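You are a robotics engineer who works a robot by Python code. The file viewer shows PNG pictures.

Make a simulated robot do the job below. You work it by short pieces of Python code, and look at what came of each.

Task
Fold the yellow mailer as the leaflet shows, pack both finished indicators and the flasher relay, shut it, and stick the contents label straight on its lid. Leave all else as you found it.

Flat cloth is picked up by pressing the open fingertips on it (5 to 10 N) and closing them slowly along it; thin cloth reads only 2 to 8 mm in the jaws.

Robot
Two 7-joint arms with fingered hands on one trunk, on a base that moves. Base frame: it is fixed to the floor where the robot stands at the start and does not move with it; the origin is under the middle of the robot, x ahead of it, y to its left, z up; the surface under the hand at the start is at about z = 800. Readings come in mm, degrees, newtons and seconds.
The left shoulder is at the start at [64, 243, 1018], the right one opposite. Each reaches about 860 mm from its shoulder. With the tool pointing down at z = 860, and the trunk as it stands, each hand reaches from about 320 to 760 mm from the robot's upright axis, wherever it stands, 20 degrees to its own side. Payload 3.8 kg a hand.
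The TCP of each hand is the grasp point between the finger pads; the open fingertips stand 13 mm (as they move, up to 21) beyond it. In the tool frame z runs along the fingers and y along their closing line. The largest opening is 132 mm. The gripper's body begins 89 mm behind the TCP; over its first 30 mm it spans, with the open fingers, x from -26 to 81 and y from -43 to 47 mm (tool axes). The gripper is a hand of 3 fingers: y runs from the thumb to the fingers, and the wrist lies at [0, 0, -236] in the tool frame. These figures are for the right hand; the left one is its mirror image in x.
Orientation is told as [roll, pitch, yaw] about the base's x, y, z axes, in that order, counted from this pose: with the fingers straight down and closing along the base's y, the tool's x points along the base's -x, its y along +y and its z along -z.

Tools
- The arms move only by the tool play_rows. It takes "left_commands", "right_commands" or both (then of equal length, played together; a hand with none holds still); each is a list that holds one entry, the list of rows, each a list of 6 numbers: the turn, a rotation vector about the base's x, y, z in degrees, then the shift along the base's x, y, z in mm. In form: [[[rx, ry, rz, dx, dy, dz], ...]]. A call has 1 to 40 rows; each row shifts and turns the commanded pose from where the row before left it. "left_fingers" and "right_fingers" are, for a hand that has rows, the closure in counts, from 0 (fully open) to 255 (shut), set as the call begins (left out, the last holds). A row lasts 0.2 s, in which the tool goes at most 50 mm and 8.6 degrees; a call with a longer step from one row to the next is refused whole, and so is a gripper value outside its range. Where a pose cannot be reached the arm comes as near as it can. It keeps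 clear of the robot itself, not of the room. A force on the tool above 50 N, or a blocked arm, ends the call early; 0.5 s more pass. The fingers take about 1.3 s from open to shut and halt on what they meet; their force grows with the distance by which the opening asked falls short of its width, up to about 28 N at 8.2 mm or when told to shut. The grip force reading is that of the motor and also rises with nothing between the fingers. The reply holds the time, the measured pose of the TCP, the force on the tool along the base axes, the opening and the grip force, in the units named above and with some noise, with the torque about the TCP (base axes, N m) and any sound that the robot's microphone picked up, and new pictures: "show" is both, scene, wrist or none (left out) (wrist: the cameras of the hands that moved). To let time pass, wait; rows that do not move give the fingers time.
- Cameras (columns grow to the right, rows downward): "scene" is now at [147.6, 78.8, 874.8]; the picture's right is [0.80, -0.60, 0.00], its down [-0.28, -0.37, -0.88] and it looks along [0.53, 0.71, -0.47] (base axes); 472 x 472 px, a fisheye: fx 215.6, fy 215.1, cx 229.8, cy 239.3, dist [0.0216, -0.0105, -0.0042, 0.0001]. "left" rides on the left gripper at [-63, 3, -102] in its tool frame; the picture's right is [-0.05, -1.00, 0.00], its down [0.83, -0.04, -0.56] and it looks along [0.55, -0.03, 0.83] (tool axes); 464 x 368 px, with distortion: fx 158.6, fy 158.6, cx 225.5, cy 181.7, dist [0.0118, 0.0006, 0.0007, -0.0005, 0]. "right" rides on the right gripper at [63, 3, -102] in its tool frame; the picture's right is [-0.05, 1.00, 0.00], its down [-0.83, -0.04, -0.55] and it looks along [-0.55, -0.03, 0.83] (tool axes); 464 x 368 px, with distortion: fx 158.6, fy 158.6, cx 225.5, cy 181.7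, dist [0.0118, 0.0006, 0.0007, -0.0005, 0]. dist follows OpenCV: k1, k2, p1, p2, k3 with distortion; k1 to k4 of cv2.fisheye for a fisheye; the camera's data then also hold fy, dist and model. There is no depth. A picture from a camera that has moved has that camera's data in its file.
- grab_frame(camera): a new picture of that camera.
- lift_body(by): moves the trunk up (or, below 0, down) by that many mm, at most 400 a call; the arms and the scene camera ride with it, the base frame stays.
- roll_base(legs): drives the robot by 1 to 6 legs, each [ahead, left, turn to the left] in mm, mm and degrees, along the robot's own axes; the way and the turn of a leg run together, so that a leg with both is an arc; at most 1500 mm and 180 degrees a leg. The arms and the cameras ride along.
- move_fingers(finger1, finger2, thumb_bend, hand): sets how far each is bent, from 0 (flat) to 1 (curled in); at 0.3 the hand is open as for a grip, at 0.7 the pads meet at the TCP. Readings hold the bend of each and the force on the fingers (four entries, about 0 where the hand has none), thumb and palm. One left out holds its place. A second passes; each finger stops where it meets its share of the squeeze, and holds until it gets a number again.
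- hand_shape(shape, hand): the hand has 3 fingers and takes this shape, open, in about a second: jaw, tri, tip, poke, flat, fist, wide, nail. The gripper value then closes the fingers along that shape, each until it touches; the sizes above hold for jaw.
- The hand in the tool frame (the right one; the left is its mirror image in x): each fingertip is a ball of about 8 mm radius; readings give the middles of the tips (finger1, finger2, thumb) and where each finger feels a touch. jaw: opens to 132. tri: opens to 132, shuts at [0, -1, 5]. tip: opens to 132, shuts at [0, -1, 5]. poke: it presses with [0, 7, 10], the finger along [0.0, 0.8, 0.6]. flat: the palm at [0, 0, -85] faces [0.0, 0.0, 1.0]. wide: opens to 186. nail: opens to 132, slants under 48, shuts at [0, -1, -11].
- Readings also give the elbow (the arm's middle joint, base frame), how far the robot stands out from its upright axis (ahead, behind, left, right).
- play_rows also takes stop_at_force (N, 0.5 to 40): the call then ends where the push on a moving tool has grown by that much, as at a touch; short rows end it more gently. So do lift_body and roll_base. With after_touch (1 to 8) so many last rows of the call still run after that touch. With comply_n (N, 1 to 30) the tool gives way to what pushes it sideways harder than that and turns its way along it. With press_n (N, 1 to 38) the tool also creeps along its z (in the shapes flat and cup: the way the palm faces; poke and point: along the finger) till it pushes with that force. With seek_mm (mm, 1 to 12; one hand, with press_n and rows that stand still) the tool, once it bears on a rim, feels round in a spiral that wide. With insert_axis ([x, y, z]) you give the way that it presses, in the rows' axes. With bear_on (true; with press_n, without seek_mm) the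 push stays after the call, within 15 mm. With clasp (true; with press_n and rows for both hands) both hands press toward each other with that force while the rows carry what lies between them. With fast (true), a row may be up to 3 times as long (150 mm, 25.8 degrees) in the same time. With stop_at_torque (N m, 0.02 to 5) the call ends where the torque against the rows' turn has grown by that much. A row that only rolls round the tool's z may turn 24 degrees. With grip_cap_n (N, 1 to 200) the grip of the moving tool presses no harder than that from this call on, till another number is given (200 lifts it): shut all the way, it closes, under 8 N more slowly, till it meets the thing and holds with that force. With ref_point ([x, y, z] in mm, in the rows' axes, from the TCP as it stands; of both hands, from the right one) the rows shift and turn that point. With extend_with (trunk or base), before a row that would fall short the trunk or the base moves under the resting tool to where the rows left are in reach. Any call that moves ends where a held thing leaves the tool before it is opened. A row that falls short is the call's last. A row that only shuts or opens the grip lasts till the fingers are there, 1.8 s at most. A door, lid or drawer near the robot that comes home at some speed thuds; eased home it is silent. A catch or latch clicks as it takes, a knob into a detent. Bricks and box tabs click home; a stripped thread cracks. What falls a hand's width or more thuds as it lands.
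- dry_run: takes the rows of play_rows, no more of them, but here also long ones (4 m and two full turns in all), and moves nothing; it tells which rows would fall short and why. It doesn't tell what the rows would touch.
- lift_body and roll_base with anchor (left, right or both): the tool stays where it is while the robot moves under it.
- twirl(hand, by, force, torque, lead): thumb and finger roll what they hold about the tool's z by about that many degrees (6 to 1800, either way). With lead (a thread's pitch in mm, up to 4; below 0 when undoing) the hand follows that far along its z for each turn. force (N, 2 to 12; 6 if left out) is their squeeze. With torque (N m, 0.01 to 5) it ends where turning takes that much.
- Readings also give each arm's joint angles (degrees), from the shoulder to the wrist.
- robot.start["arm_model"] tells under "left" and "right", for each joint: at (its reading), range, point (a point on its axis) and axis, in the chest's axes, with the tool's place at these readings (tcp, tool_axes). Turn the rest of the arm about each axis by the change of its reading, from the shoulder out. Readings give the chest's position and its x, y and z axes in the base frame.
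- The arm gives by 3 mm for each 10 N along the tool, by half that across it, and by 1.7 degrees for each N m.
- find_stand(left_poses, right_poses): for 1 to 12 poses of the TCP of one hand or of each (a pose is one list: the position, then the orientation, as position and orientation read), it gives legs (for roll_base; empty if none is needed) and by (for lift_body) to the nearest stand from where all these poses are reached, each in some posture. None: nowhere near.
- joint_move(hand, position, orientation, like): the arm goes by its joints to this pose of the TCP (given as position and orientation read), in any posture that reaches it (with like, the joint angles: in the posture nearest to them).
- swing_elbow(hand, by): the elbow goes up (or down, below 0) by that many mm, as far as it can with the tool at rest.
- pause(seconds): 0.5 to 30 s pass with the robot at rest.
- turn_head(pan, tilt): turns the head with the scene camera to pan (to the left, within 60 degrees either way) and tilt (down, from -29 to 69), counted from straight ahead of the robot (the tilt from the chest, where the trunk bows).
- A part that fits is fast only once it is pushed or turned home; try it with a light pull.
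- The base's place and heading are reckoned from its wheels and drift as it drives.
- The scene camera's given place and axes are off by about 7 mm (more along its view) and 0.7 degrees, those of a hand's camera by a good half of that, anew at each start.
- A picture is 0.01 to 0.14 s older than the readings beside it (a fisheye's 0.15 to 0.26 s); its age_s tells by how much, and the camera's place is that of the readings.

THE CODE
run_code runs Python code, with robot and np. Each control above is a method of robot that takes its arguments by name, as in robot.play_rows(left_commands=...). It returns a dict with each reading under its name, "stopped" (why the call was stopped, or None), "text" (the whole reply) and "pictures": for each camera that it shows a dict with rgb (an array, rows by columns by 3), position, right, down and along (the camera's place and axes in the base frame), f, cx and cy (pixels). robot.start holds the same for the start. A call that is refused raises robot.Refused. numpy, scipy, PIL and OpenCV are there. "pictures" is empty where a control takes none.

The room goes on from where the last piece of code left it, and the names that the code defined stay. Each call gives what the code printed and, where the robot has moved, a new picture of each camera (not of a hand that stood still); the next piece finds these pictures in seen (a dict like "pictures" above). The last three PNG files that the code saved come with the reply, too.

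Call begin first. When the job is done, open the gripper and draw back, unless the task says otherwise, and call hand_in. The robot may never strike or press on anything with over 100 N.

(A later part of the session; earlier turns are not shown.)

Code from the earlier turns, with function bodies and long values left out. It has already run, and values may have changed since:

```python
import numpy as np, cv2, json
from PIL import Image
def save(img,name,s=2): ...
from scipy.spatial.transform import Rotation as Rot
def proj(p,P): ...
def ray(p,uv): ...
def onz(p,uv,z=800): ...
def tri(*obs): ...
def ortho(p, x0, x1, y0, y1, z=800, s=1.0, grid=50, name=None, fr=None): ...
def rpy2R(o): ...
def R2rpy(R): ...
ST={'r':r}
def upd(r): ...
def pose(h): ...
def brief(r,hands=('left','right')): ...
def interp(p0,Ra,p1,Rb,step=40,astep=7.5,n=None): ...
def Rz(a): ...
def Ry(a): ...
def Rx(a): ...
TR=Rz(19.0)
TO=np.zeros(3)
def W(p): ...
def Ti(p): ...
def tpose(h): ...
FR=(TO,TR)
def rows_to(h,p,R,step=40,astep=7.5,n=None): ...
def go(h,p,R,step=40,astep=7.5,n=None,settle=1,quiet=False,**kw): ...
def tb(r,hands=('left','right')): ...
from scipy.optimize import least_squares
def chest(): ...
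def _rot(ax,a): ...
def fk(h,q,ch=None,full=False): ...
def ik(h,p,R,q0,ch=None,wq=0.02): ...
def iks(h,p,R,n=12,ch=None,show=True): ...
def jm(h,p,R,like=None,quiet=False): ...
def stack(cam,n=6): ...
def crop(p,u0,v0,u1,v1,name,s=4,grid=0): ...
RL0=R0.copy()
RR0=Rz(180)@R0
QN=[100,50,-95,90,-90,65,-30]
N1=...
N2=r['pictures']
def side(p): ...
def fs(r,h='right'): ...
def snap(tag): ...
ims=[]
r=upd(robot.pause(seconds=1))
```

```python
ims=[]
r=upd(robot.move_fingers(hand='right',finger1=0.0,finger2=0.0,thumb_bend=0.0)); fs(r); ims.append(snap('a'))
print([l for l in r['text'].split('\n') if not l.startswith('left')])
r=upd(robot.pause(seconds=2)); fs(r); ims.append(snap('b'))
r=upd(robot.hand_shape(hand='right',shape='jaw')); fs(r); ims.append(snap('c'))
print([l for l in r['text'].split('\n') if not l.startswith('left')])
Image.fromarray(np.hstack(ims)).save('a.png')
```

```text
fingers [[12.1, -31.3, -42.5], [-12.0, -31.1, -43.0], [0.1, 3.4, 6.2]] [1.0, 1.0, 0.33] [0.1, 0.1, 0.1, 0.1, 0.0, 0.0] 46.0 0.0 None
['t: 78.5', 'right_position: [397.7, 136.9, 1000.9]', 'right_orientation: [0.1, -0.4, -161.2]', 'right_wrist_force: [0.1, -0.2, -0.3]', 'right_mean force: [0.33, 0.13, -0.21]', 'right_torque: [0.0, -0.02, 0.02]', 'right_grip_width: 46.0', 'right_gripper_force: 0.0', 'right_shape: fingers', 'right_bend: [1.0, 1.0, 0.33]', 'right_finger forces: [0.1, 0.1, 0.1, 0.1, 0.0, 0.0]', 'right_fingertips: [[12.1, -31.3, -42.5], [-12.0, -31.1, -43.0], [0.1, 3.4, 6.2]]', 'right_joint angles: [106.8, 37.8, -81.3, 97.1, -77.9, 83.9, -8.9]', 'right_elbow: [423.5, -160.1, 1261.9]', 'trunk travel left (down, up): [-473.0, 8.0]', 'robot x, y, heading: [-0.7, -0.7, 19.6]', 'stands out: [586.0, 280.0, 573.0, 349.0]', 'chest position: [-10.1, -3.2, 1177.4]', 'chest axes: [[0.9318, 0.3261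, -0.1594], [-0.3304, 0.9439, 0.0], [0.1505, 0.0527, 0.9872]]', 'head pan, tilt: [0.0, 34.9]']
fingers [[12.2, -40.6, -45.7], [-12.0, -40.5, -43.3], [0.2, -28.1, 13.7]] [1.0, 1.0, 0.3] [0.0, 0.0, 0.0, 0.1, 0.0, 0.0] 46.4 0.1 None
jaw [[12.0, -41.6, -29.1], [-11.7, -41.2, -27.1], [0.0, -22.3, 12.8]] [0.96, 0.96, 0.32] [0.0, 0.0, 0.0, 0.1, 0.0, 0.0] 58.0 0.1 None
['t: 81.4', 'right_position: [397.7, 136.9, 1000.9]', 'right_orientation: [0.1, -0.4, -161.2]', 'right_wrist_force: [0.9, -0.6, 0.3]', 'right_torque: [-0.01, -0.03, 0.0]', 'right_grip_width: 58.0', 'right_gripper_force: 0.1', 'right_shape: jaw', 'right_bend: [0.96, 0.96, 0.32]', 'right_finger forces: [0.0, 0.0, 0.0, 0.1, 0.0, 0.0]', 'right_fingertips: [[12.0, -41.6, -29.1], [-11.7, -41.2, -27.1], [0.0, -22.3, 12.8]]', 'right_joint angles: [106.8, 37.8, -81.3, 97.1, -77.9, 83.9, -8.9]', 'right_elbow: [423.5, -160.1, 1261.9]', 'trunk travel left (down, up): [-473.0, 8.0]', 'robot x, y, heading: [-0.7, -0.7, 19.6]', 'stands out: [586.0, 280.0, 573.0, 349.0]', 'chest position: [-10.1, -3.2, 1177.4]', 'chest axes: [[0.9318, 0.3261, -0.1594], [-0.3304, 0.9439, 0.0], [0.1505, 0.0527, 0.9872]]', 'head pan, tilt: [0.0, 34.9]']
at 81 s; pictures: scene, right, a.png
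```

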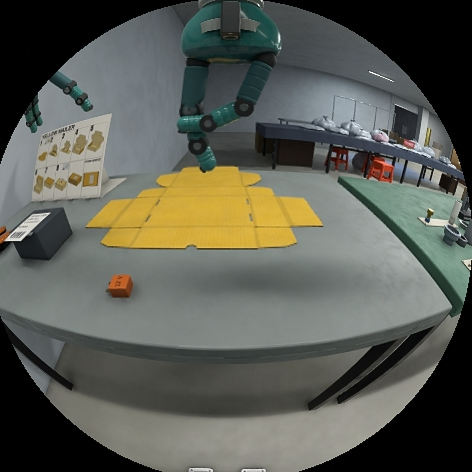

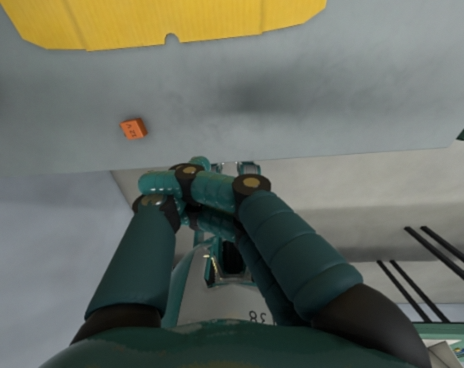

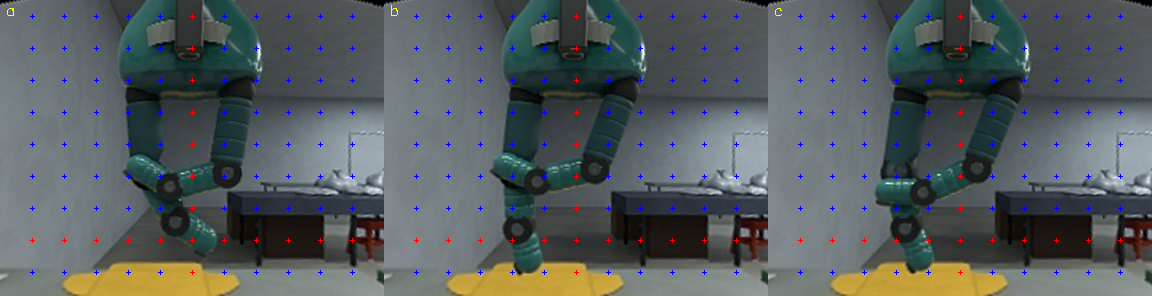

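```python
ims=[]
for i in range(3):
    r=upd(robot.pause(seconds=2)); fs(r); ims.append(snap(str(i)))
Image.fromarray(np.hstack(ims)).save('a.png')
```

```text
jaw [[12.6, -41.6, -26.5], [-11.8, -41.2, -25.1], [0.0, -22.3, 12.8]] [0.95, 0.95, 0.32] [0.0, 0.0, 0.1, 0.1, 0.1, 0.0] 58.0 0.1 None
jaw [[12.6, -41.6, -26.5], [-11.8, -41.2, -25.1], [0.0, -22.3, 12.8]] [0.95, 0.95, 0.32] [0.0, 0.0, 0.0, 0.0, 0.0, 0.0] 58.0 0.1 None
jaw [[12.8, -41.0, -26.0], [-11.7, -39.7, -24.6], [0.0, -22.3, 12.8]] [0.95, 0.95, 0.32] [0.0, 0.1, 0.0, 0.0, 0.0, 0.1] 58.0 0.2 None
at 90 s; pictures: scene, a.png
```

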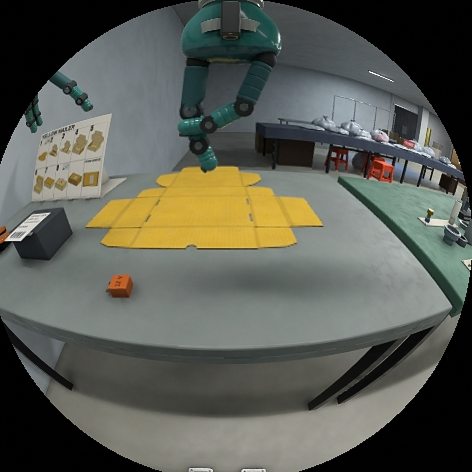

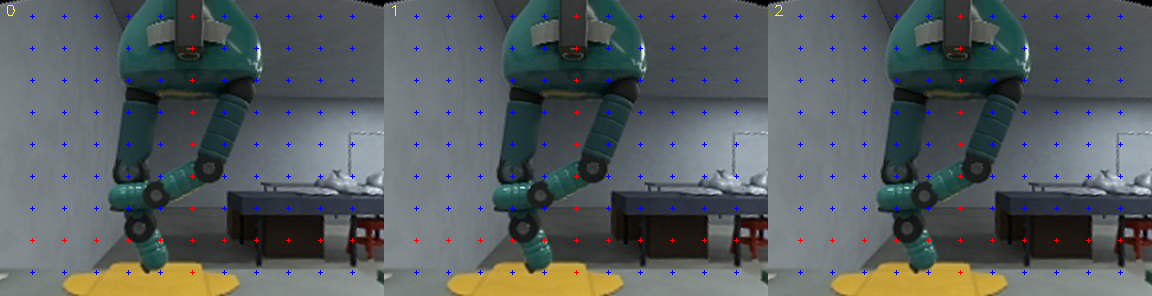

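```python
ims=[]
r=upd(robot.hand_shape(hand='right',shape='flat')); fs(r); ims.append(snap('flat'))
r=upd(robot.hand_shape(hand='right',shape='wide')); fs(r); ims.append(snap('wide'))
r=upd(robot.move_fingers(hand='right',finger1=0.0,finger2=1.0,thumb_bend=0.3)); fs(r); ims.append(snap('f1'))
r=upd(robot.move_fingers(hand='right',finger1=0.0,thumb_bend=0.0)); fs(r); ims.append(snap('f1b'))
r=upd(robot.move_fingers(hand='right',finger2=0.0)); fs(r); ims.append(snap('f2'))
r=upd(robot.hand_shape(hand='right',shape='jaw')); fs(r); ims.append(snap('jaw'))
Image.fromarray(np.vstack([np.hstack(ims[i*3:i*3+3]) for i in range(2)])).save('a.png')
```

```text
flat [[11.7, 2.8, 11.6], [-12.1, 6.1, 13.2], [0.4, 16.4, 5.5]] [0.7, 0.66, 0.16] [0.0, 0.1, 0.1, 0.0, 0.1, 0.1] 126.1 0.1 None
wide [[12.1, 96.9, -9.1], [-12.0, 96.7, -9.3], [0.3, -95.5, -9.4]] [0.07, 0.07, 0.0] [0.1, 0.0, 0.0, 0.0, 0.1, 0.1] 176.3 0.1 None
fingers [[11.8, 103.8, -13.4], [-12.0, 33.3, 10.3], [0.0, -74.4, 4.1]] [0.0, 0.54, 0.26] [0.1, 0.0, 0.1, 0.0, 0.0, 0.0] 164.8 0.1 None
fingers [[11.8, 103.8, -13.4], [-12.1, -21.5, -19.8], [0.7, -97.0, -9.9]] [0.0, 0.88, 0.31] [0.1, 0.1, 0.0, 0.1, 0.1, 0.0] 186.2 0.1 None
fingers [[11.8, 103.8, -13.4], [-12.6, 37.1, 6.1], [0.1, -96.5, -8.6]] [0.0, 0.52, 0.23] [0.0, 0.0, 0.0, 0.0, 0.0, 0.0] 185.4 0.1 None
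jaw [[12.4, 75.2, 5.4], [-12.4, 73.7, 6.1], [0.2, -75.7, 3.9]] [0.29, 0.3, 0.23] [0.0, 0.0, 0.0, 0.0, 0.1, 0.0] 131.6 0.0 None
at 98 s; pictures: scene, right, a.png
```

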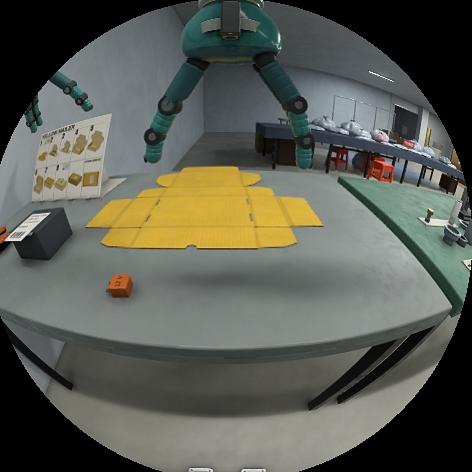

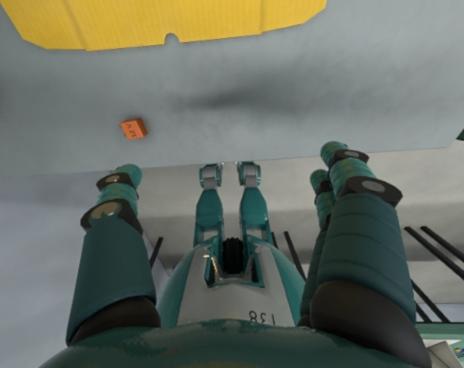

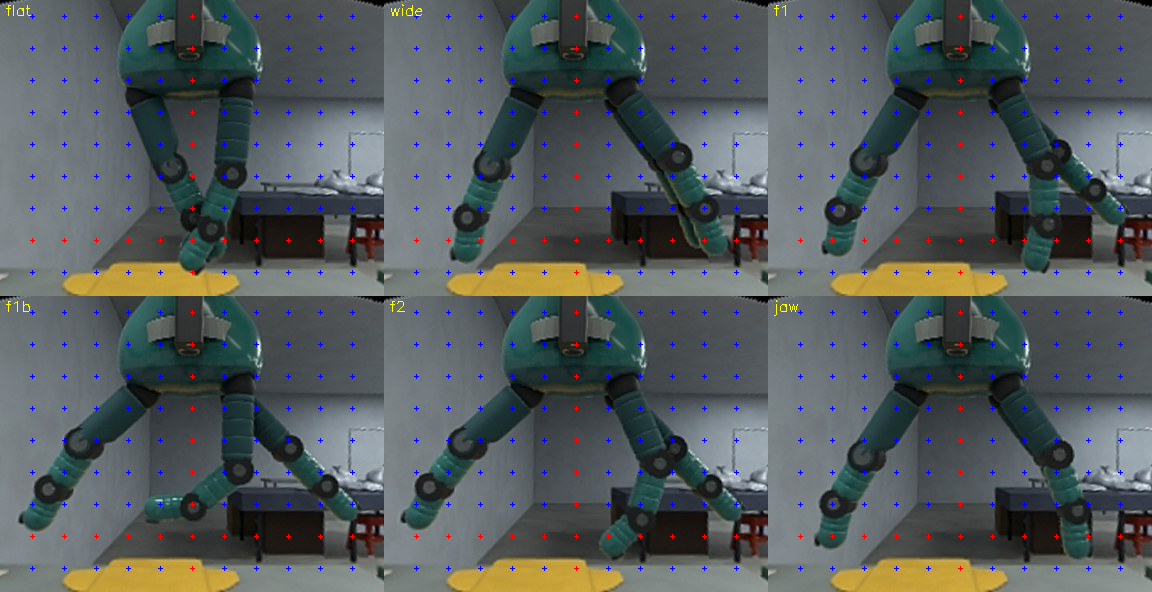

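```python
def look(cam,n=4):
    ps=[robot.grab_frame(camera=cam)['pictures'][cam] for i in range(n)]
    p=dict(ps[-1]); p['rgb']=np.mean([q['rgb'].astype(float) for q in ps],0).round().astype(np.uint8)
    for k in ('position','right','down','along'): p[k]=np.mean([q[k] for q in ps],0)
    p['cam']=cam; p['spread']=np.std([q['position'] for q in ps],0)
    return p
r=go('left',[480,420,1080],Ry(-20)@RL0,quiet=True)
CAL={'right':[],'left':[],'scene':[]}
plist=[([560,60,960],0,-30,0),([600,40,900],30,-35,0),([600,90,900],-25,-35,0),([560,0,900],20,-50,15),([540,60,880],60,-25,0),([590,-20,980],0,-15,15),([520,80,870],0,-60,0),([620,60,930],75,-30,0),([600,120,950],-10,-30,-20)]
for p,yaw,pit,rol in plist:
    R=Rz(yaw)@Rx(rol)@Ry(pit)@RR0
    r=go('right',p,R,settle=3,quiet=True)
    if 'out of reach' in r['text'] or r['stopped']: tb(r,('right',))
    CAL['right'].append(look('right'))
print(CAL['right'][0]['spread'])
Image.fromarray(np.vstack([np.hstack([c['rgb'] for c in CAL['right'][i*3:i*3+3]]) for i in range(3)])).save('a.png')
r=go('right',[480,-250,1050],Ry(-20)@RR0)
```

```text
t 110.6 stopped: None
  right [545.8  48.9 895.9] [  -4.2   25.7 -131.4] F [ 0.  -0.5  0.1] w 131.6 g 0.0 J [130, 15, -147, 82, -161, -17, 42]
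  > right hand out of reach, approached as far as the arm can: row 2 (row 2: joint 3, 5 at its end (1 is at the shoulder); short by 9.0 mm and 4.0 degrees)
  > right joints allow a turn about the tool's z of: [130.0, -210.0]
t 116.8 stopped: None
  right [618.   63.9 931.3] [   1.2   29.3 -111.5] F [-0.4 -0.2  0.9] w 131.6 g 0.1 J [122, 14, -148, 57, -162, -36, 25]
  > right hand out of reach, approached as far as the arm can: row 2 (row 2: joint 3, 5 at its end (1 is at the shoulder); short by 6.0 mm and 7.0 degrees)
  > right joints allow a turn about the tool's z of: [140.0, -190.0]
[0. 0. 0.]
t 117.7 stopped: None
  right [597.6  22.  946.3] [ 1.000e-01  3.010e+01 -1.209e+02] F [ 0.4 -0.6 -0.7] w 131.6 g 0.1 J [129, 21, -148, 75, -161, -25, 28]
  > right hand out of reach, approached as far as the arm can: row 2 (row 2: joint 3, 5 at its end (1 is at the shoulder); short by 25.0 mm and 5.0 degrees)
  > right joints allow a turn about the tool's z of: [140.0, -200.0]
at 118 s; pictures: scene, right, left, a.png
```

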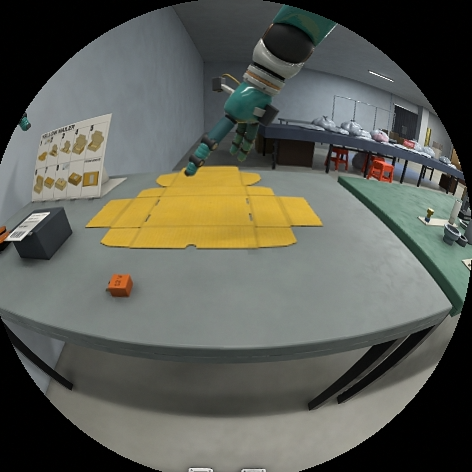

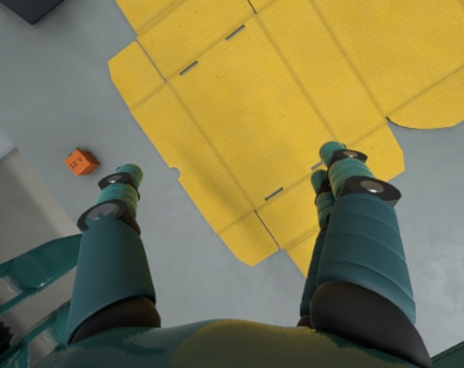

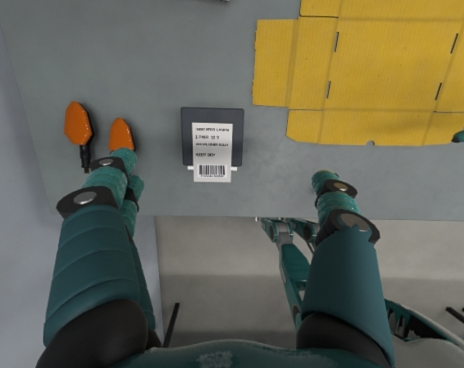

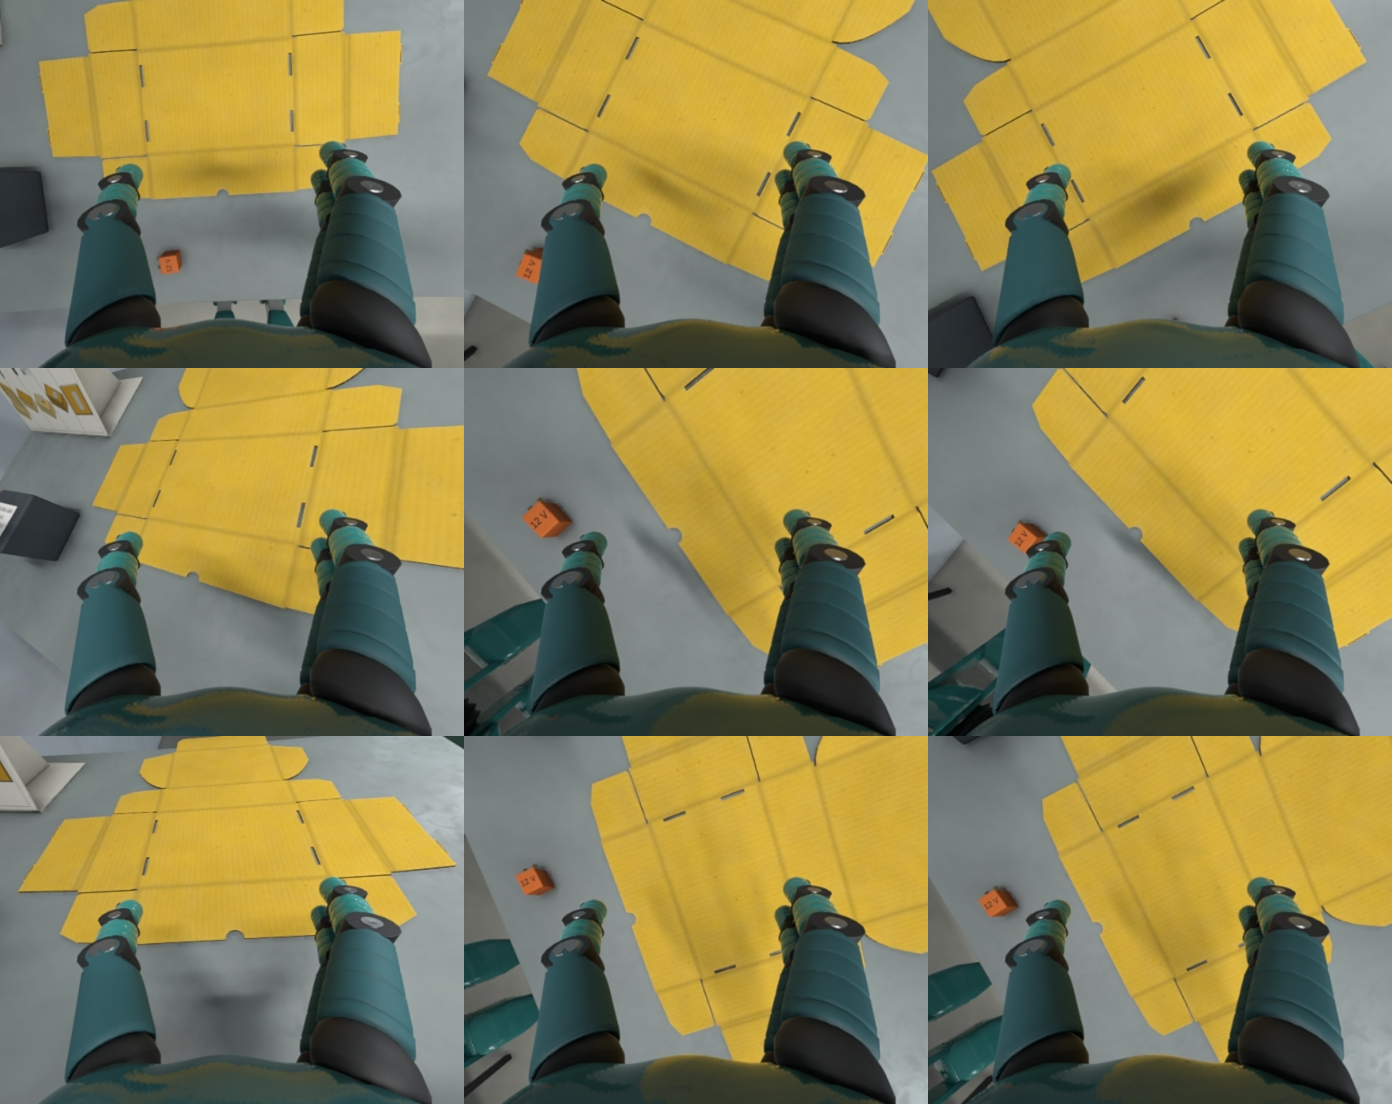

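```python
class Short(Exception): pass
def play(h,rows,check=True,quiet=False,**kw):
    rows=[[float(a) for a in x] for x in rows]
    if check:
        d=robot.dry_run(**{h+'_commands':[rows]})
        if 'fall short' in d['text']: raise Short(d['text'])
    r=upd(robot.play_rows(**{h+'_commands':[rows]},**kw))
    if not quiet or 'out of reach' in r['text'] or r['stopped']: tb(r,(h,))
    return r
def go(h,p,R,step=40,astep=7.5,n=None,settle=1,quiet=False,check=True,**kw):
    return play(h,rows_to(h,p,R,step,astep,n)+[[0]*6]*settle,check,quiet,**kw)
def home(h,p=None,R=None):
    if p is None: p=[480,300 if h=='left' else -280,1060]
    if R is None: R=Ry(-20)@(RL0 if h=='left' else RR0)
    q,e,ea=ik(h,p,R,QN); return jm(h,p,R,like=q)
r=play('right',[[0,0,0,0,0,30]]*2+[[0]*6],check=False)
r=home('right')
plist=[([560,100,960],0,-30,0),([600,130,900],-30,-35,0),([600,70,900],25,-35,0),([560,170,900],-20,-50,-15),([520,80,870],0,-60,0),([590,170,980],0,-15,-15),([600,60,950],10,-30,20),([600,100,880],0,-20,0)]
for p,yaw,pit,rol in plist:
    R=Rz(yaw)@Rx(rol)@Ry(pit)@RL0
    try: r=go('left',p,R,settle=3,quiet=True)
    except Short as e: print('skip',str(e)[:150]); continue
    CAL['left'].append(look('left'))
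r=home('left')
print(len(CAL['left']))
```

```text
t 118.5 stopped: None
  right [595.9  22.7 996.8] [-1.000e-01  3.120e+01 -1.209e+02] F [ 0.3 -0.5  0.1] w 131.6 g 0.1 J [134, 24, -148, 76, -162, -28, 30]
  > right hand out of reach, approached as far as the arm can: row 2 (row 2: joint 3, 5 at its end (1 is at the shoulder); short by 11.0 mm and 1.0 degrees)
  > right joints allow a turn about the tool's z of: [140.0, -200.0]
Traceback (most recent call last):
  File "code23", line 18, in <module>
    r=home('right')
  File "code23", line 16, in home
    q,e,ea=ik(h,p,R,QN); return jm(h,p,R,like=q)
                                ~~^^^^^^^^^^^^^^
  File "code9", line 4, in jm
    r=upd(robot.joint_move(hand=h,position=[float(a) for a in W(p)],orientation=[float(a) for a in R2rpy(TR@R)],**kw))
          ~~~~~~~~~~~~~~~~^^^^^^^^^^^^^^^^^^^^^^^^^^^^^^^^^^^^^^^^^^^^^^^^^^^^^^^^^^^^^^^^^^^^^^^^^^^^^^^^^^^^^^^^^^^
Refused: it found no way there; nothing moved
at 118 s; pictures: scene, right
```

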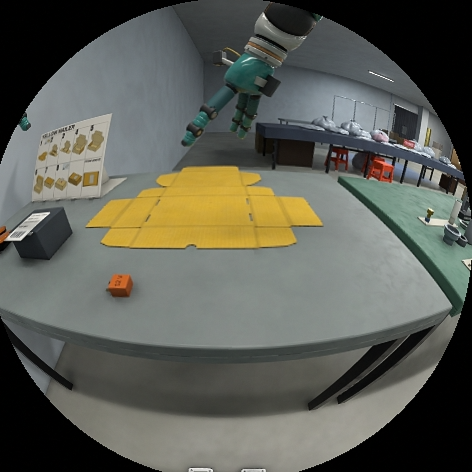

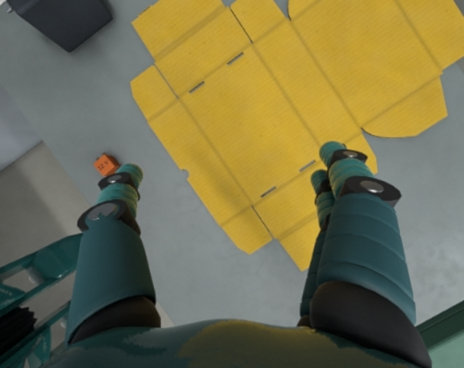

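```python
def jpath(h,q1,n=3,do=False):
    q0=np.array(ST['r'][h+'_joint angles'],float); q1=np.array(q1,float)
    for t in np.linspace(0,1,2*n+1)[1:]:
        p,R=fk(h,q0+(q1-q0)*t)
        if not do: print(round(t,2),np.round(Ti(p)),np.round(R2rpy(TR.T@R)))
    if do:
        for t in np.linspace(0,1,n+1)[1:]:
            q=q0+(q1-q0)*t; p,R=fk(h,q); r=jm(h,Ti(p),TR.T@R,like=q,quiet=True)
        tb(r,(h,)); return r
q,e,ea=ik('right',[480,-280,1060],Ry(-20)@RR0,QN); print(np.round(q))
jpath('right',q,4)
```

```text
[109.  86. -89. 116. -88.  72. -35.]
0.12 [ 618.   29. 1016.] [  -4.   43. -131.]
0.25 [ 641.    8. 1039.] [  -8.   51. -145.]
0.38 [ 656.  -33. 1055.] [ -13.   54. -160.]
0.5 [ 656.  -86. 1061.] [ -15.   52. -172.]
0.62 [ 637. -141. 1061.] [ -13.   47. -179.]
0.75 [ 599. -193. 1058.] [ -9.  39. 178.]
0.88 [ 546. -240. 1056.] [ -4.  30. 178.]
1.0 [ 480. -280. 1060.] [  0.  20. 180.]
at 118 s; pictures: none, as the robot has not moved
```

```python
r=jpath('right',q,3,True)
plist=[([560,100,960],0,-30,0),([600,130,900],-25,-35,0),([600,70,900],25,-35,0),([560,170,900],-10,-45,-10),([520,80,870],0,-55,0),([560,170,980],0,-15,-10),([600,60,950],10,-30,20),([580,100,880],0,-20,0)]
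for p,yaw,pit,rol in plist:
    R=Rz(yaw)@Rx(rol)@Ry(pit)@RL0
    try: r=go('left',p,R,settle=3,quiet=True)
    except Short as e: print('skip',str(e)[:150]); continue
    CAL['left'].append(look('left'))
r=go('left',[480,300,1060],Ry(-20)@RL0)
print(len(CAL['left']))
```

```text
t 122.9 stopped: None
  right [ 481.4 -279.2 1061. ] [  0.   20.2 180. ] F [-0.1  0.6  0. ] w 131.6 g 0.2 J [107, 86, -86, 116, -88, 73, -35]
t 139.9 stopped: None
  left [ 480.8  298.5 1060.3] [  0.1 -20.1  -0.4] F [-0.   0.9 -0.6] w 132.1 g 0.0 J [119, 86, -104, 115, -85, 66, -39]
  > left joints allow a turn about the tool's z of: [130.0, -210.0]
8
at 140 s; pictures: scene, right, left
```

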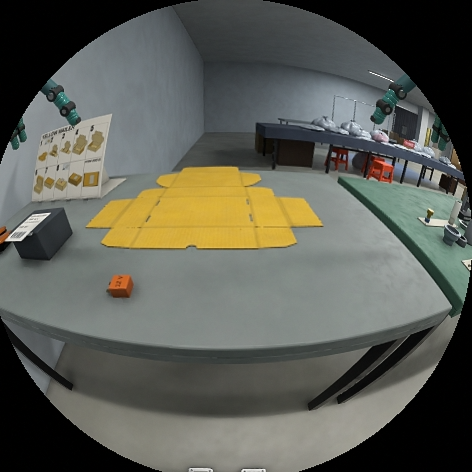

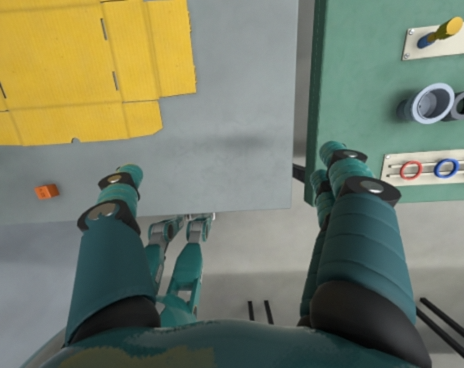

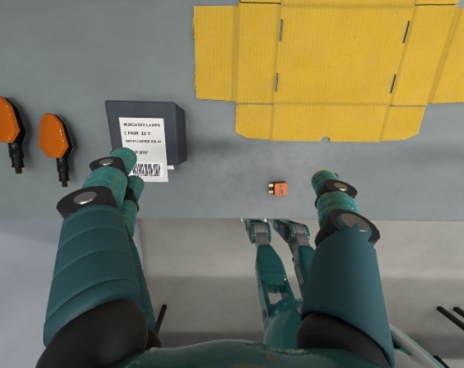

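```python
for pan,tilt in ((25,45),(-20,50),(0,15),(0,40)):
    r=upd(robot.turn_head(pan=pan,tilt=tilt)); r=upd(robot.pause(seconds=0.5)); CAL['scene'].append(look('scene'))
SL=np.array([[728,197,802],[638,196,802],[733,-49,802],[643,-50,802]],float)
def detect(p,c,hw=(35,22)):
    s=3; x0,x1,y0,y1=c[0]-hw[0],c[0]+hw[0],c[1]-hw[1],c[1]+hw[1]
    im=ortho(p,x0,x1,y0,y1,z=c[2],s=s,grid=0,fr=FR).astype(float)
    if (im.sum(2)<5).mean()>0.05: return None
    R=im[...,0]; bg=np.median(R); d=(bg-R)/bg
    m=(d>0.5*np.percentile(d,99.5)).astype(np.uint8)
    n,lab,st,cen=cv2.connectedComponentsWithStats(m)
    best=None
    for i in range(1,n):
        w,h=st[i,2]/s,st[i,3]/s
        if 28<h<42 and w<11 and st[i,1]>0 and st[i,0]>0 and st[i,1]+st[i,3]<m.shape[0]:
            mm=cv2.dilate((lab==i).astype(np.uint8),np.ones((5,5)))>0
            wt=np.where(mm,np.maximum(d-0.08,0),0); ii,jj=np.indices(m.shape)
            cy=(wt*jj).sum()/wt.sum(); cx=st[i,1]+(st[i,3]-1)/2
            best=np.array([x1-cx/s,y1-cy/s,c[2]])
    return best
OBS=[]
for cam in CAL:
    for i,p in enumerate(CAL[cam]):
        out=[]
        for j,c in enumerate(SL):
            b=detect(p,c)
            if b is not None: OBS.append((cam,i,j,proj(p,W(b))))
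            out.append(None if b is None else np.round(b[:2]-c[:2],1).tolist())
        print(cam,i,out)
def corr(p,x):
    A=np.stack([p['right'],p['down'],p['along']],1); q=dict(p)
    q['position']=p['position']+A@x[:3]; B=A@Rot.from_rotvec(x[3:6],degrees=True).as_matrix()
    q['right'],q['down'],q['along']=B.T; return q
cams=['right','left','scene']
def res(x):
    pts=np.c_[x[18:26].reshape(4,2),np.full(4,x[26])]; o=[]
    for cam,i,j,uv in OBS:
        k=cams.index(cam); o+=list(proj(corr(CAL[cam][i],x[6*k:6*k+6]),W(pts[j]))-uv)
    pri=np.r_[x[0:3]/4,x[3:6]/.5,x[6:9]/4,x[9:12]/.5,x[12:15]/7,x[15:18]/.7]*0.6
    return np.r_[o,pri]
s=least_squares(res,np.r_[np.zeros(18),SL[:,:2].ravel(),802],loss='soft_l1')
print(np.round(s.x[:18].reshape(3,6),2),np.round(s.x[18:],1),np.std(s.fun[:-18]))
CC={c:s.x[6*k:6*k+6] for k,c in enumerate(cams)}
```

```text
right 0 [[1.3, 0.7], [1.2, -0.1], [2.2, -0.5], [1.5, -1.2]]
right 1 [[2.2, 3.0], [1.7, 2.1], [2.5, 1.2], [1.5, 0.5]]
right 2 [[-0.3, 0.7], [-0.3, -0.1], [0.8, -1.6], [-0.2, -2.5]]
right 3 [[1.0, 2.0], [1.2, 1.3], [1.3, 0.6], [0.8, -0.2]]
right 4 [None, None, [2.8, 2.9], None]
right 5 [None, None, [1.8, 0.7], None]
right 6 [[2.2, 1.9], [1.3, 1.2], [3.2, -1.6], [1.7, -2.0]]
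right 7 [[-1.5, 4.7], [-2.2, 3.6], None, [-2.3, 2.4]]
right 8 [[-0.7, 4.9], [-1.2, 3.7], None, [-1.3, 2.5]]
left 0 [[-5.2, 2.4], [-5.3, 1.0], [-3.3, 0.2], [-3.7, -1.1]]
left 1 [[-4.8, 3.0], [-6.0, 1.5], [-3.2, -0.5], [-4.2, -1.8]]
left 2 [[-5.5, 2.1], [-5.8, 0.7], [-3.7, 1.0], None]
left 3 [[-5.3, 1.4], [-5.3, 0.0], [-3.3, -0.3], [-3.7, -1.8]]
left 4 [[-5.8, 2.0], [-5.7, 0.5], [-2.7, 1.1], [-3.2, -0.3]]
left 5 [None, [-4.8, -0.1], [-2.5, -0.4], [-2.8, -2.0]]
left 6 [[-6.8, 1.8], [-7.0, 0.6], [-4.8, 0.5], None]
left 7 [None, [-5.5, 0.6], None, [-4.0, -1.1]]
scene 0 [[-2.8, 4.9], [0.7, 4.6], [-5.3, 3.4], [-2.5, 2.9]]
scene 1 [[12.5, 9.0], [10.2, 8.6], [6.5, 4.5], [7.3, 3.9]]
scene 2 [[-0.3, 10.9], [-0.7, 9.9], [-3.2, 8.2], [-2.7, 7.0]]
scene 3 [[6.5, 8.4], [4.7, 7.9], [0.5, 5.3], [1.8, 4.5]]
[[ 0.4   3.29  2.69  0.1  -0.19 -0.47]
 [ 0.36 -2.92  1.86 -0.14 -0.1  -0.11]
 [ 4.82  2.89  3.35  0.21 -0.01 -0.54]] [723.2 198.5 633.9 195.9 730.4 -46.3 640.8 -48.7 802.5] 0.3637806895201381
at 147 s; pictures: scene
```

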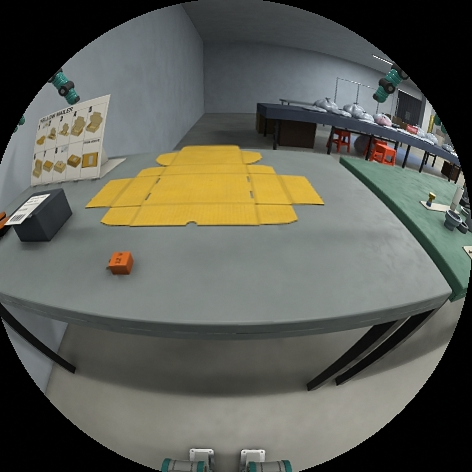

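```python
_look=look
def look(cam,n=3):
    return corr(_look(cam,n),CC[cam])
BOX={'c':np.array([682.1,74.9,0.]),'yaw':1.62}
def bfr(): return (W(BOX['c']),TR@Rz(BOX['yaw']))
def B(p): return Rz(BOX['yaw'])@np.array(p,float)+BOX['c']
def Bi(p): return (np.array(p,float)-BOX['c'])@Rz(BOX['yaw'])
ortho(corr(CAL['right'][0],CC['right']),-180,180,-320,320,z=802.5,s=2.2,grid=20,name='a.png',fr=bfr())
ortho(corr(CAL['right'][7],CC['right']),60,420,-220,220,z=802.5,s=2.4,grid=20,name='b.png',fr=bfr())
ortho(corr(CAL['left'][4],CC['left']),-180,420,-320,320,z=802.5,s=1.8,grid=20,name='c.png',fr=bfr())
```

```text
at 147 s; pictures: a.png, b.png, c.png
```

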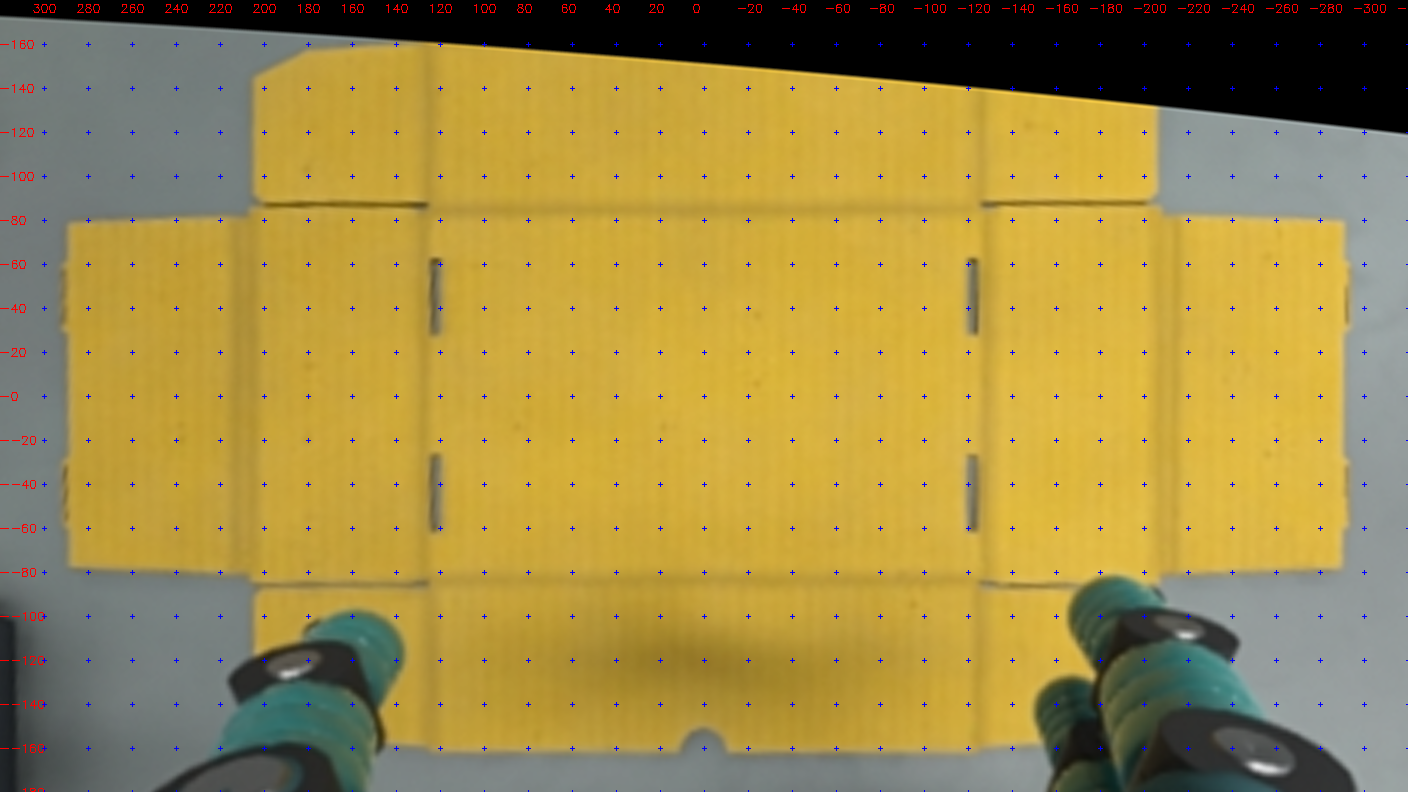

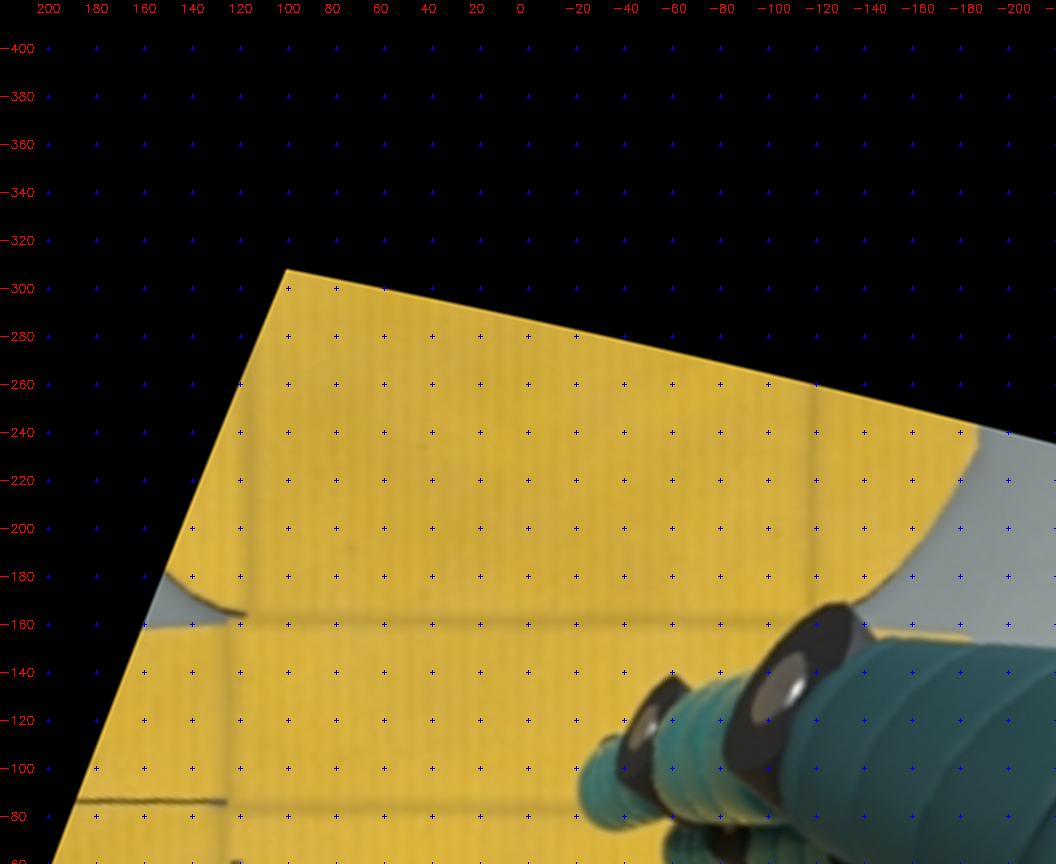

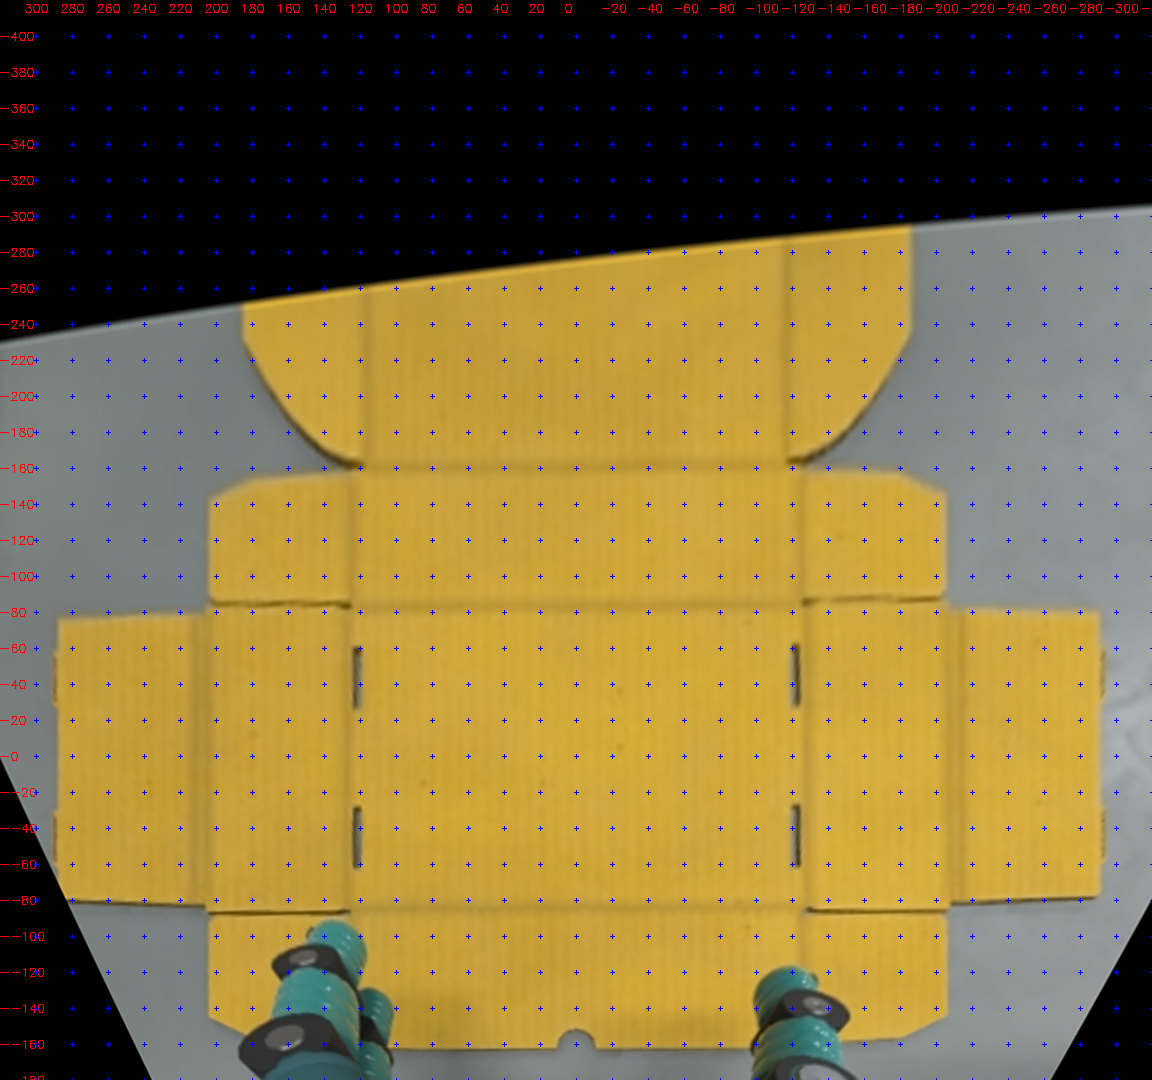

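```python
r=go('left',[420,290,900],RL0,left_fingers=200,settle=3)
fs(r,'left')
pa=look('left')
r=go('left',[420,290,825],RL0,settle=2)
r=play('left',[[0,0,0,0,0,-1.5]]*16,stop_at_force=3)
print([l for l in r['text'].split('\n') if l.startswith('left')])
r=play('left',[[0,0,0,0,0,30]]*3+[[0]*6])
r=go('left',[430,170,900],RL0,settle=3)
pb=look('left')
ortho(pa,360,460,110,230,z=828,s=5,grid=10,name='a.png',fr=FR)
ortho(pb,360,460,110,230,z=828,s=5,grid=10,name='b.png',fr=FR)
```

```text
t 149.5 stopped: None
  left [420.6 290.5 899.7] [-0.1  0.1 -0. ] F [1.  1.1 0.1] w 30.6 g 0.1 J [108, 76, -114, 112, -81, 60, -39]
  > left joints allow a turn about the tool's z of: [130.0, -220.0]
jaw [[-12.1, 20.7, 5.2], [11.2, 21.6, 5.1], [0.5, -26.2, 3.8]] [0.62, 0.62, 0.6] [0.0, 0.0, 0.0, 0.1, 0.1, 0.0] 30.6 0.1 None
t 150.6 stopped: None
  left [418.3 290.1 823.8] [-0.1  0.1 -0. ] F [ 0.9  0.5 -0.2] w 28.2 g 0.1 J [99, 70, -115, 108, -88, 52, -36]
  > left joints allow a turn about the tool's z of: [130.0, -210.0]
t 152.7 stopped: stopped in row 8 (left hand): the force on the tool changed by as much as was asked; the commanded pose now lies on the row's line, as far along as the tool got
  left [419.2 289.4 814.1] [-0.1  0.1 -0. ] F [-0.7  0.   0.6] w 28.1 g 0.0 J [98, 70, -115, 108, -89, 51, -36]
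  > left joints allow a turn about the tool's z of: [130.0, -200.0]
  > stopped in row 8 (left hand): the force on the tool changed by as much as was asked; the commanded pose now lies on the row's line, as far along as the tool got
['left_position: [302.1, 410.1, 814.1]', 'left_orientation: [-0.1, 0.1, 19.0]', 'left_wrist_force: [-0.7, -0.2, 0.6]', 'left_torque: [0.01, 0.0, -0.03]', 'left_grip_width: 28.1', 'left_gripper_force: 0.0', 'left_shape: jaw', 'left_bend: [0.61, 0.61, 0.61]', 'left_finger forces: [0.4, 0.0, 0.1, 0.0, 0.0, 0.0]', 'left_fingertips: [[-12.0, 22.3, 5.1], [12.1, 21.9, 4.4], [-0.5, -24.1, 4.3]]', 'left_touch: [[-14.6, 20.9, 15.0], -, -]', 'left_joint angles: [97.9, 69.6, -115.2, 107.7, -88.7, 50.9, -35.6]', 'left_elbow: [98.6, 521.4, 1241.7]', "left joints allow a turn about the tool's z of: [130.0, -200.0]"]
t 153.9 stopped: None
  left [418.4 288.8 904.6] [-0.1  0.1 -0. ] F [-0.  -0.3  0.5] w 28.1 g 0.0 J [107, 77, -110, 113, -81, 62, -39]
  > left joints allow a turn about the tool's z of: [130.0, -220.0]
t 155.3 stopped: None
  left [429.8 170.2 900.5] [ 0.  -0.3 -0. ] F [ 0.2 -0.1 -0.2] w 28.1 g 0.1 J [109, 59, -108, 110, -81, 60, -23]
  > left joints allow a turn about the tool's z of: [150.0, -210.0]
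at 155 s; pictures: scene, left, a.png, b.png
```

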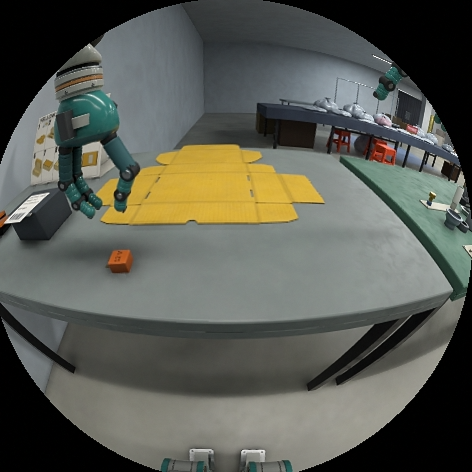

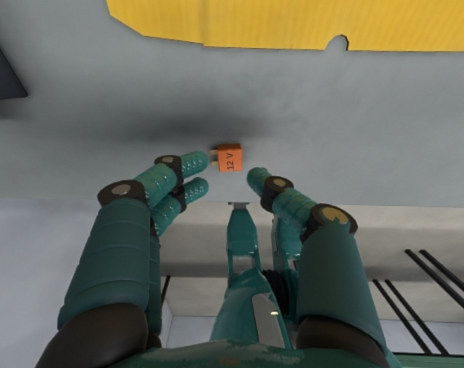

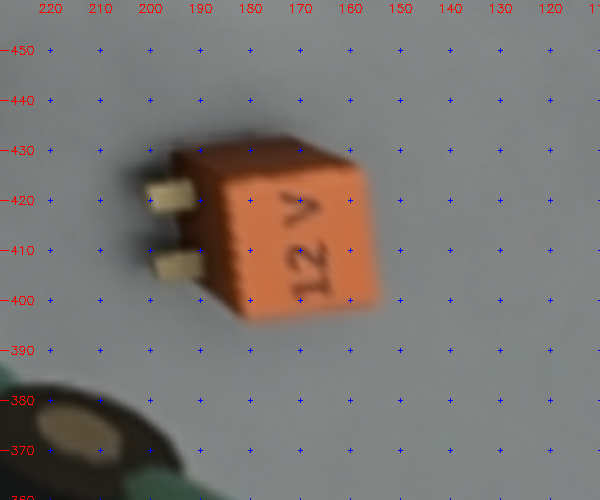

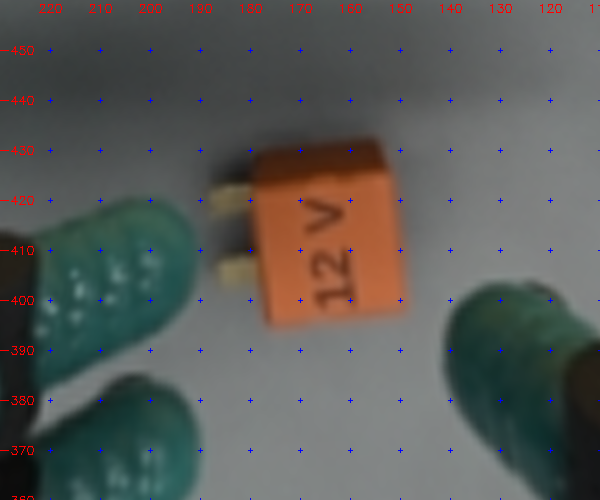

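```python
Rg=Rz(-84)@RL0
r=go('left',[407,164,880],Rg,left_fingers=140,settle=3)
p=look('left')
ortho(p,360,460,110,230,z=821,s=5,grid=10,name='a.png',fr=FR)
fs(r,'left')
```

```text
t 158.3 stopped: None
  left [408.2 164.9 878.7] [  0.1   0.3 -83.8] F [-0.3 -0.1 -0.4] w 59.3 g 0.1 J [105, 59, -106, 114, -87, 61, -101]
  > left joints allow a turn about the tool's z of: [70.0, -270.0]
jaw [[-12.2, 38.1, 6.2], [11.9, 38.0, 5.5], [-0.2, -39.0, 3.2]] [0.52, 0.52, 0.52] [0.0, 0.0, 0.0, 0.0, 0.0, 0.1] 59.3 0.1 None
at 158 s; pictures: scene, left, a.png
```

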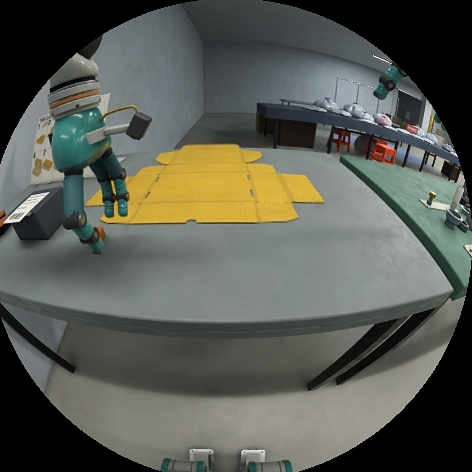

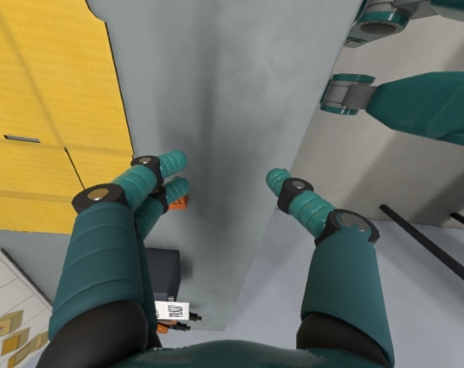

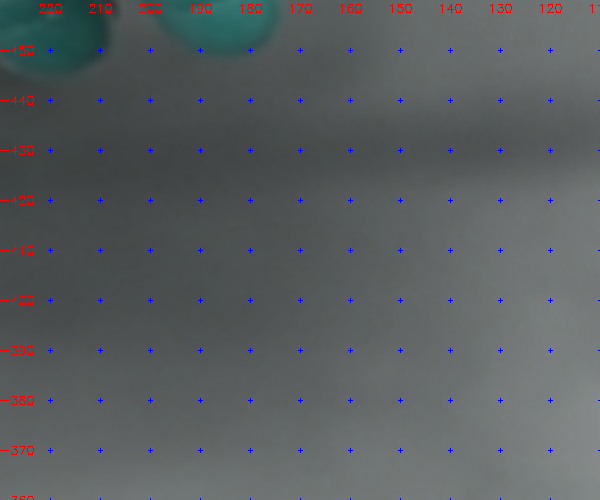

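```python
print(r['text'])
sc=look('scene')
print(Ti(onz(p,(179,203),810)),Ti(onz(sc,(101,232),810)))
X,e=tri((p,(179,203)),(sc,(101,232))); print(Ti(X),e)
crop(sc,40,130,200,300,'a.png',6); crop(p,120,130,260,340,'b.png',5)
```

```text
t: 158.3
left_position: [332.3, 288.8, 878.7]
left_orientation: [0.1, 0.3, -64.8]
left_wrist_force: [-0.3, -0.2, -0.4]
left_mean force: [-0.22, -0.08, -0.16]
left_torque: [0.07, 0.02, -0.01]
left_grip_width: 59.3
left_gripper_force: 0.1
left_shape: jaw
left_bend: [0.52, 0.52, 0.52]
left_finger forces: [0.0, 0.0, 0.0, 0.0, 0.0, 0.1]
left_fingertips: [[-12.2, 38.1, 6.2], [11.9, 38.0, 5.5], [-0.2, -39.0, 3.2]]
left_joint angles: [105.0, 58.7, -106.0, 113.9, -86.6, 60.9, -101.0]
left_elbow: [155.3, 478.8, 1258.0]
right_position: [546.5, -107.2, 1061.0]
right_orientation: [0.1, 19.9, -160.9]
right_wrist_force: [-0.2, 0.3, 0.2]
right_mean force: [0.1, 0.11, 0.16]
right_torque: [0.0, 0.0, 0.01]
right_grip_width: 131.6
right_gripper_force: 0.0
right_shape: jaw
right_bend: [0.29, 0.29, 0.3]
right_finger forces: [0.0, 0.1, 0.1, 0.0, 0.0, 0.1]
right_fingertips: [[12.4, 75.2, 5.4], [-12.4, 73.7, 6.1], [-0.5, -75.2, 4.2]]
right_joint angles: [107.8, 85.7, -86.3, 116.3, -88.0, 73.6, -34.8]
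right_elbow: [346.2, -401.5, 1295.6]
left joints allow a turn about the tool's z of: [70.0, -270.0]
trunk travel left (down, up): [-471.0, 11.0]
robot x, y, heading: [-0.7, -0.7, 19.6]
stands out: [520.0, 280.0, 477.0, 573.0]
chest position: [-7.5, -3.7, 1175.9]
chest axes: [[0.9295, 0.3253, -0.1736], [-0.3304, 0.9439, 0.0], [0.1639, 0.0574, 0.9848]]
head pan, tilt: [0.1, 40.0]
[459.97667927 259.92816111 810.        ] [478.42685606 238.26921103 810.        ]
[453.41601425 224.13264139 834.83123298] [array([ 0.4, -7.8]), array([-4.5, -2.4])]
at 158 s; pictures: a.png, b.png
```

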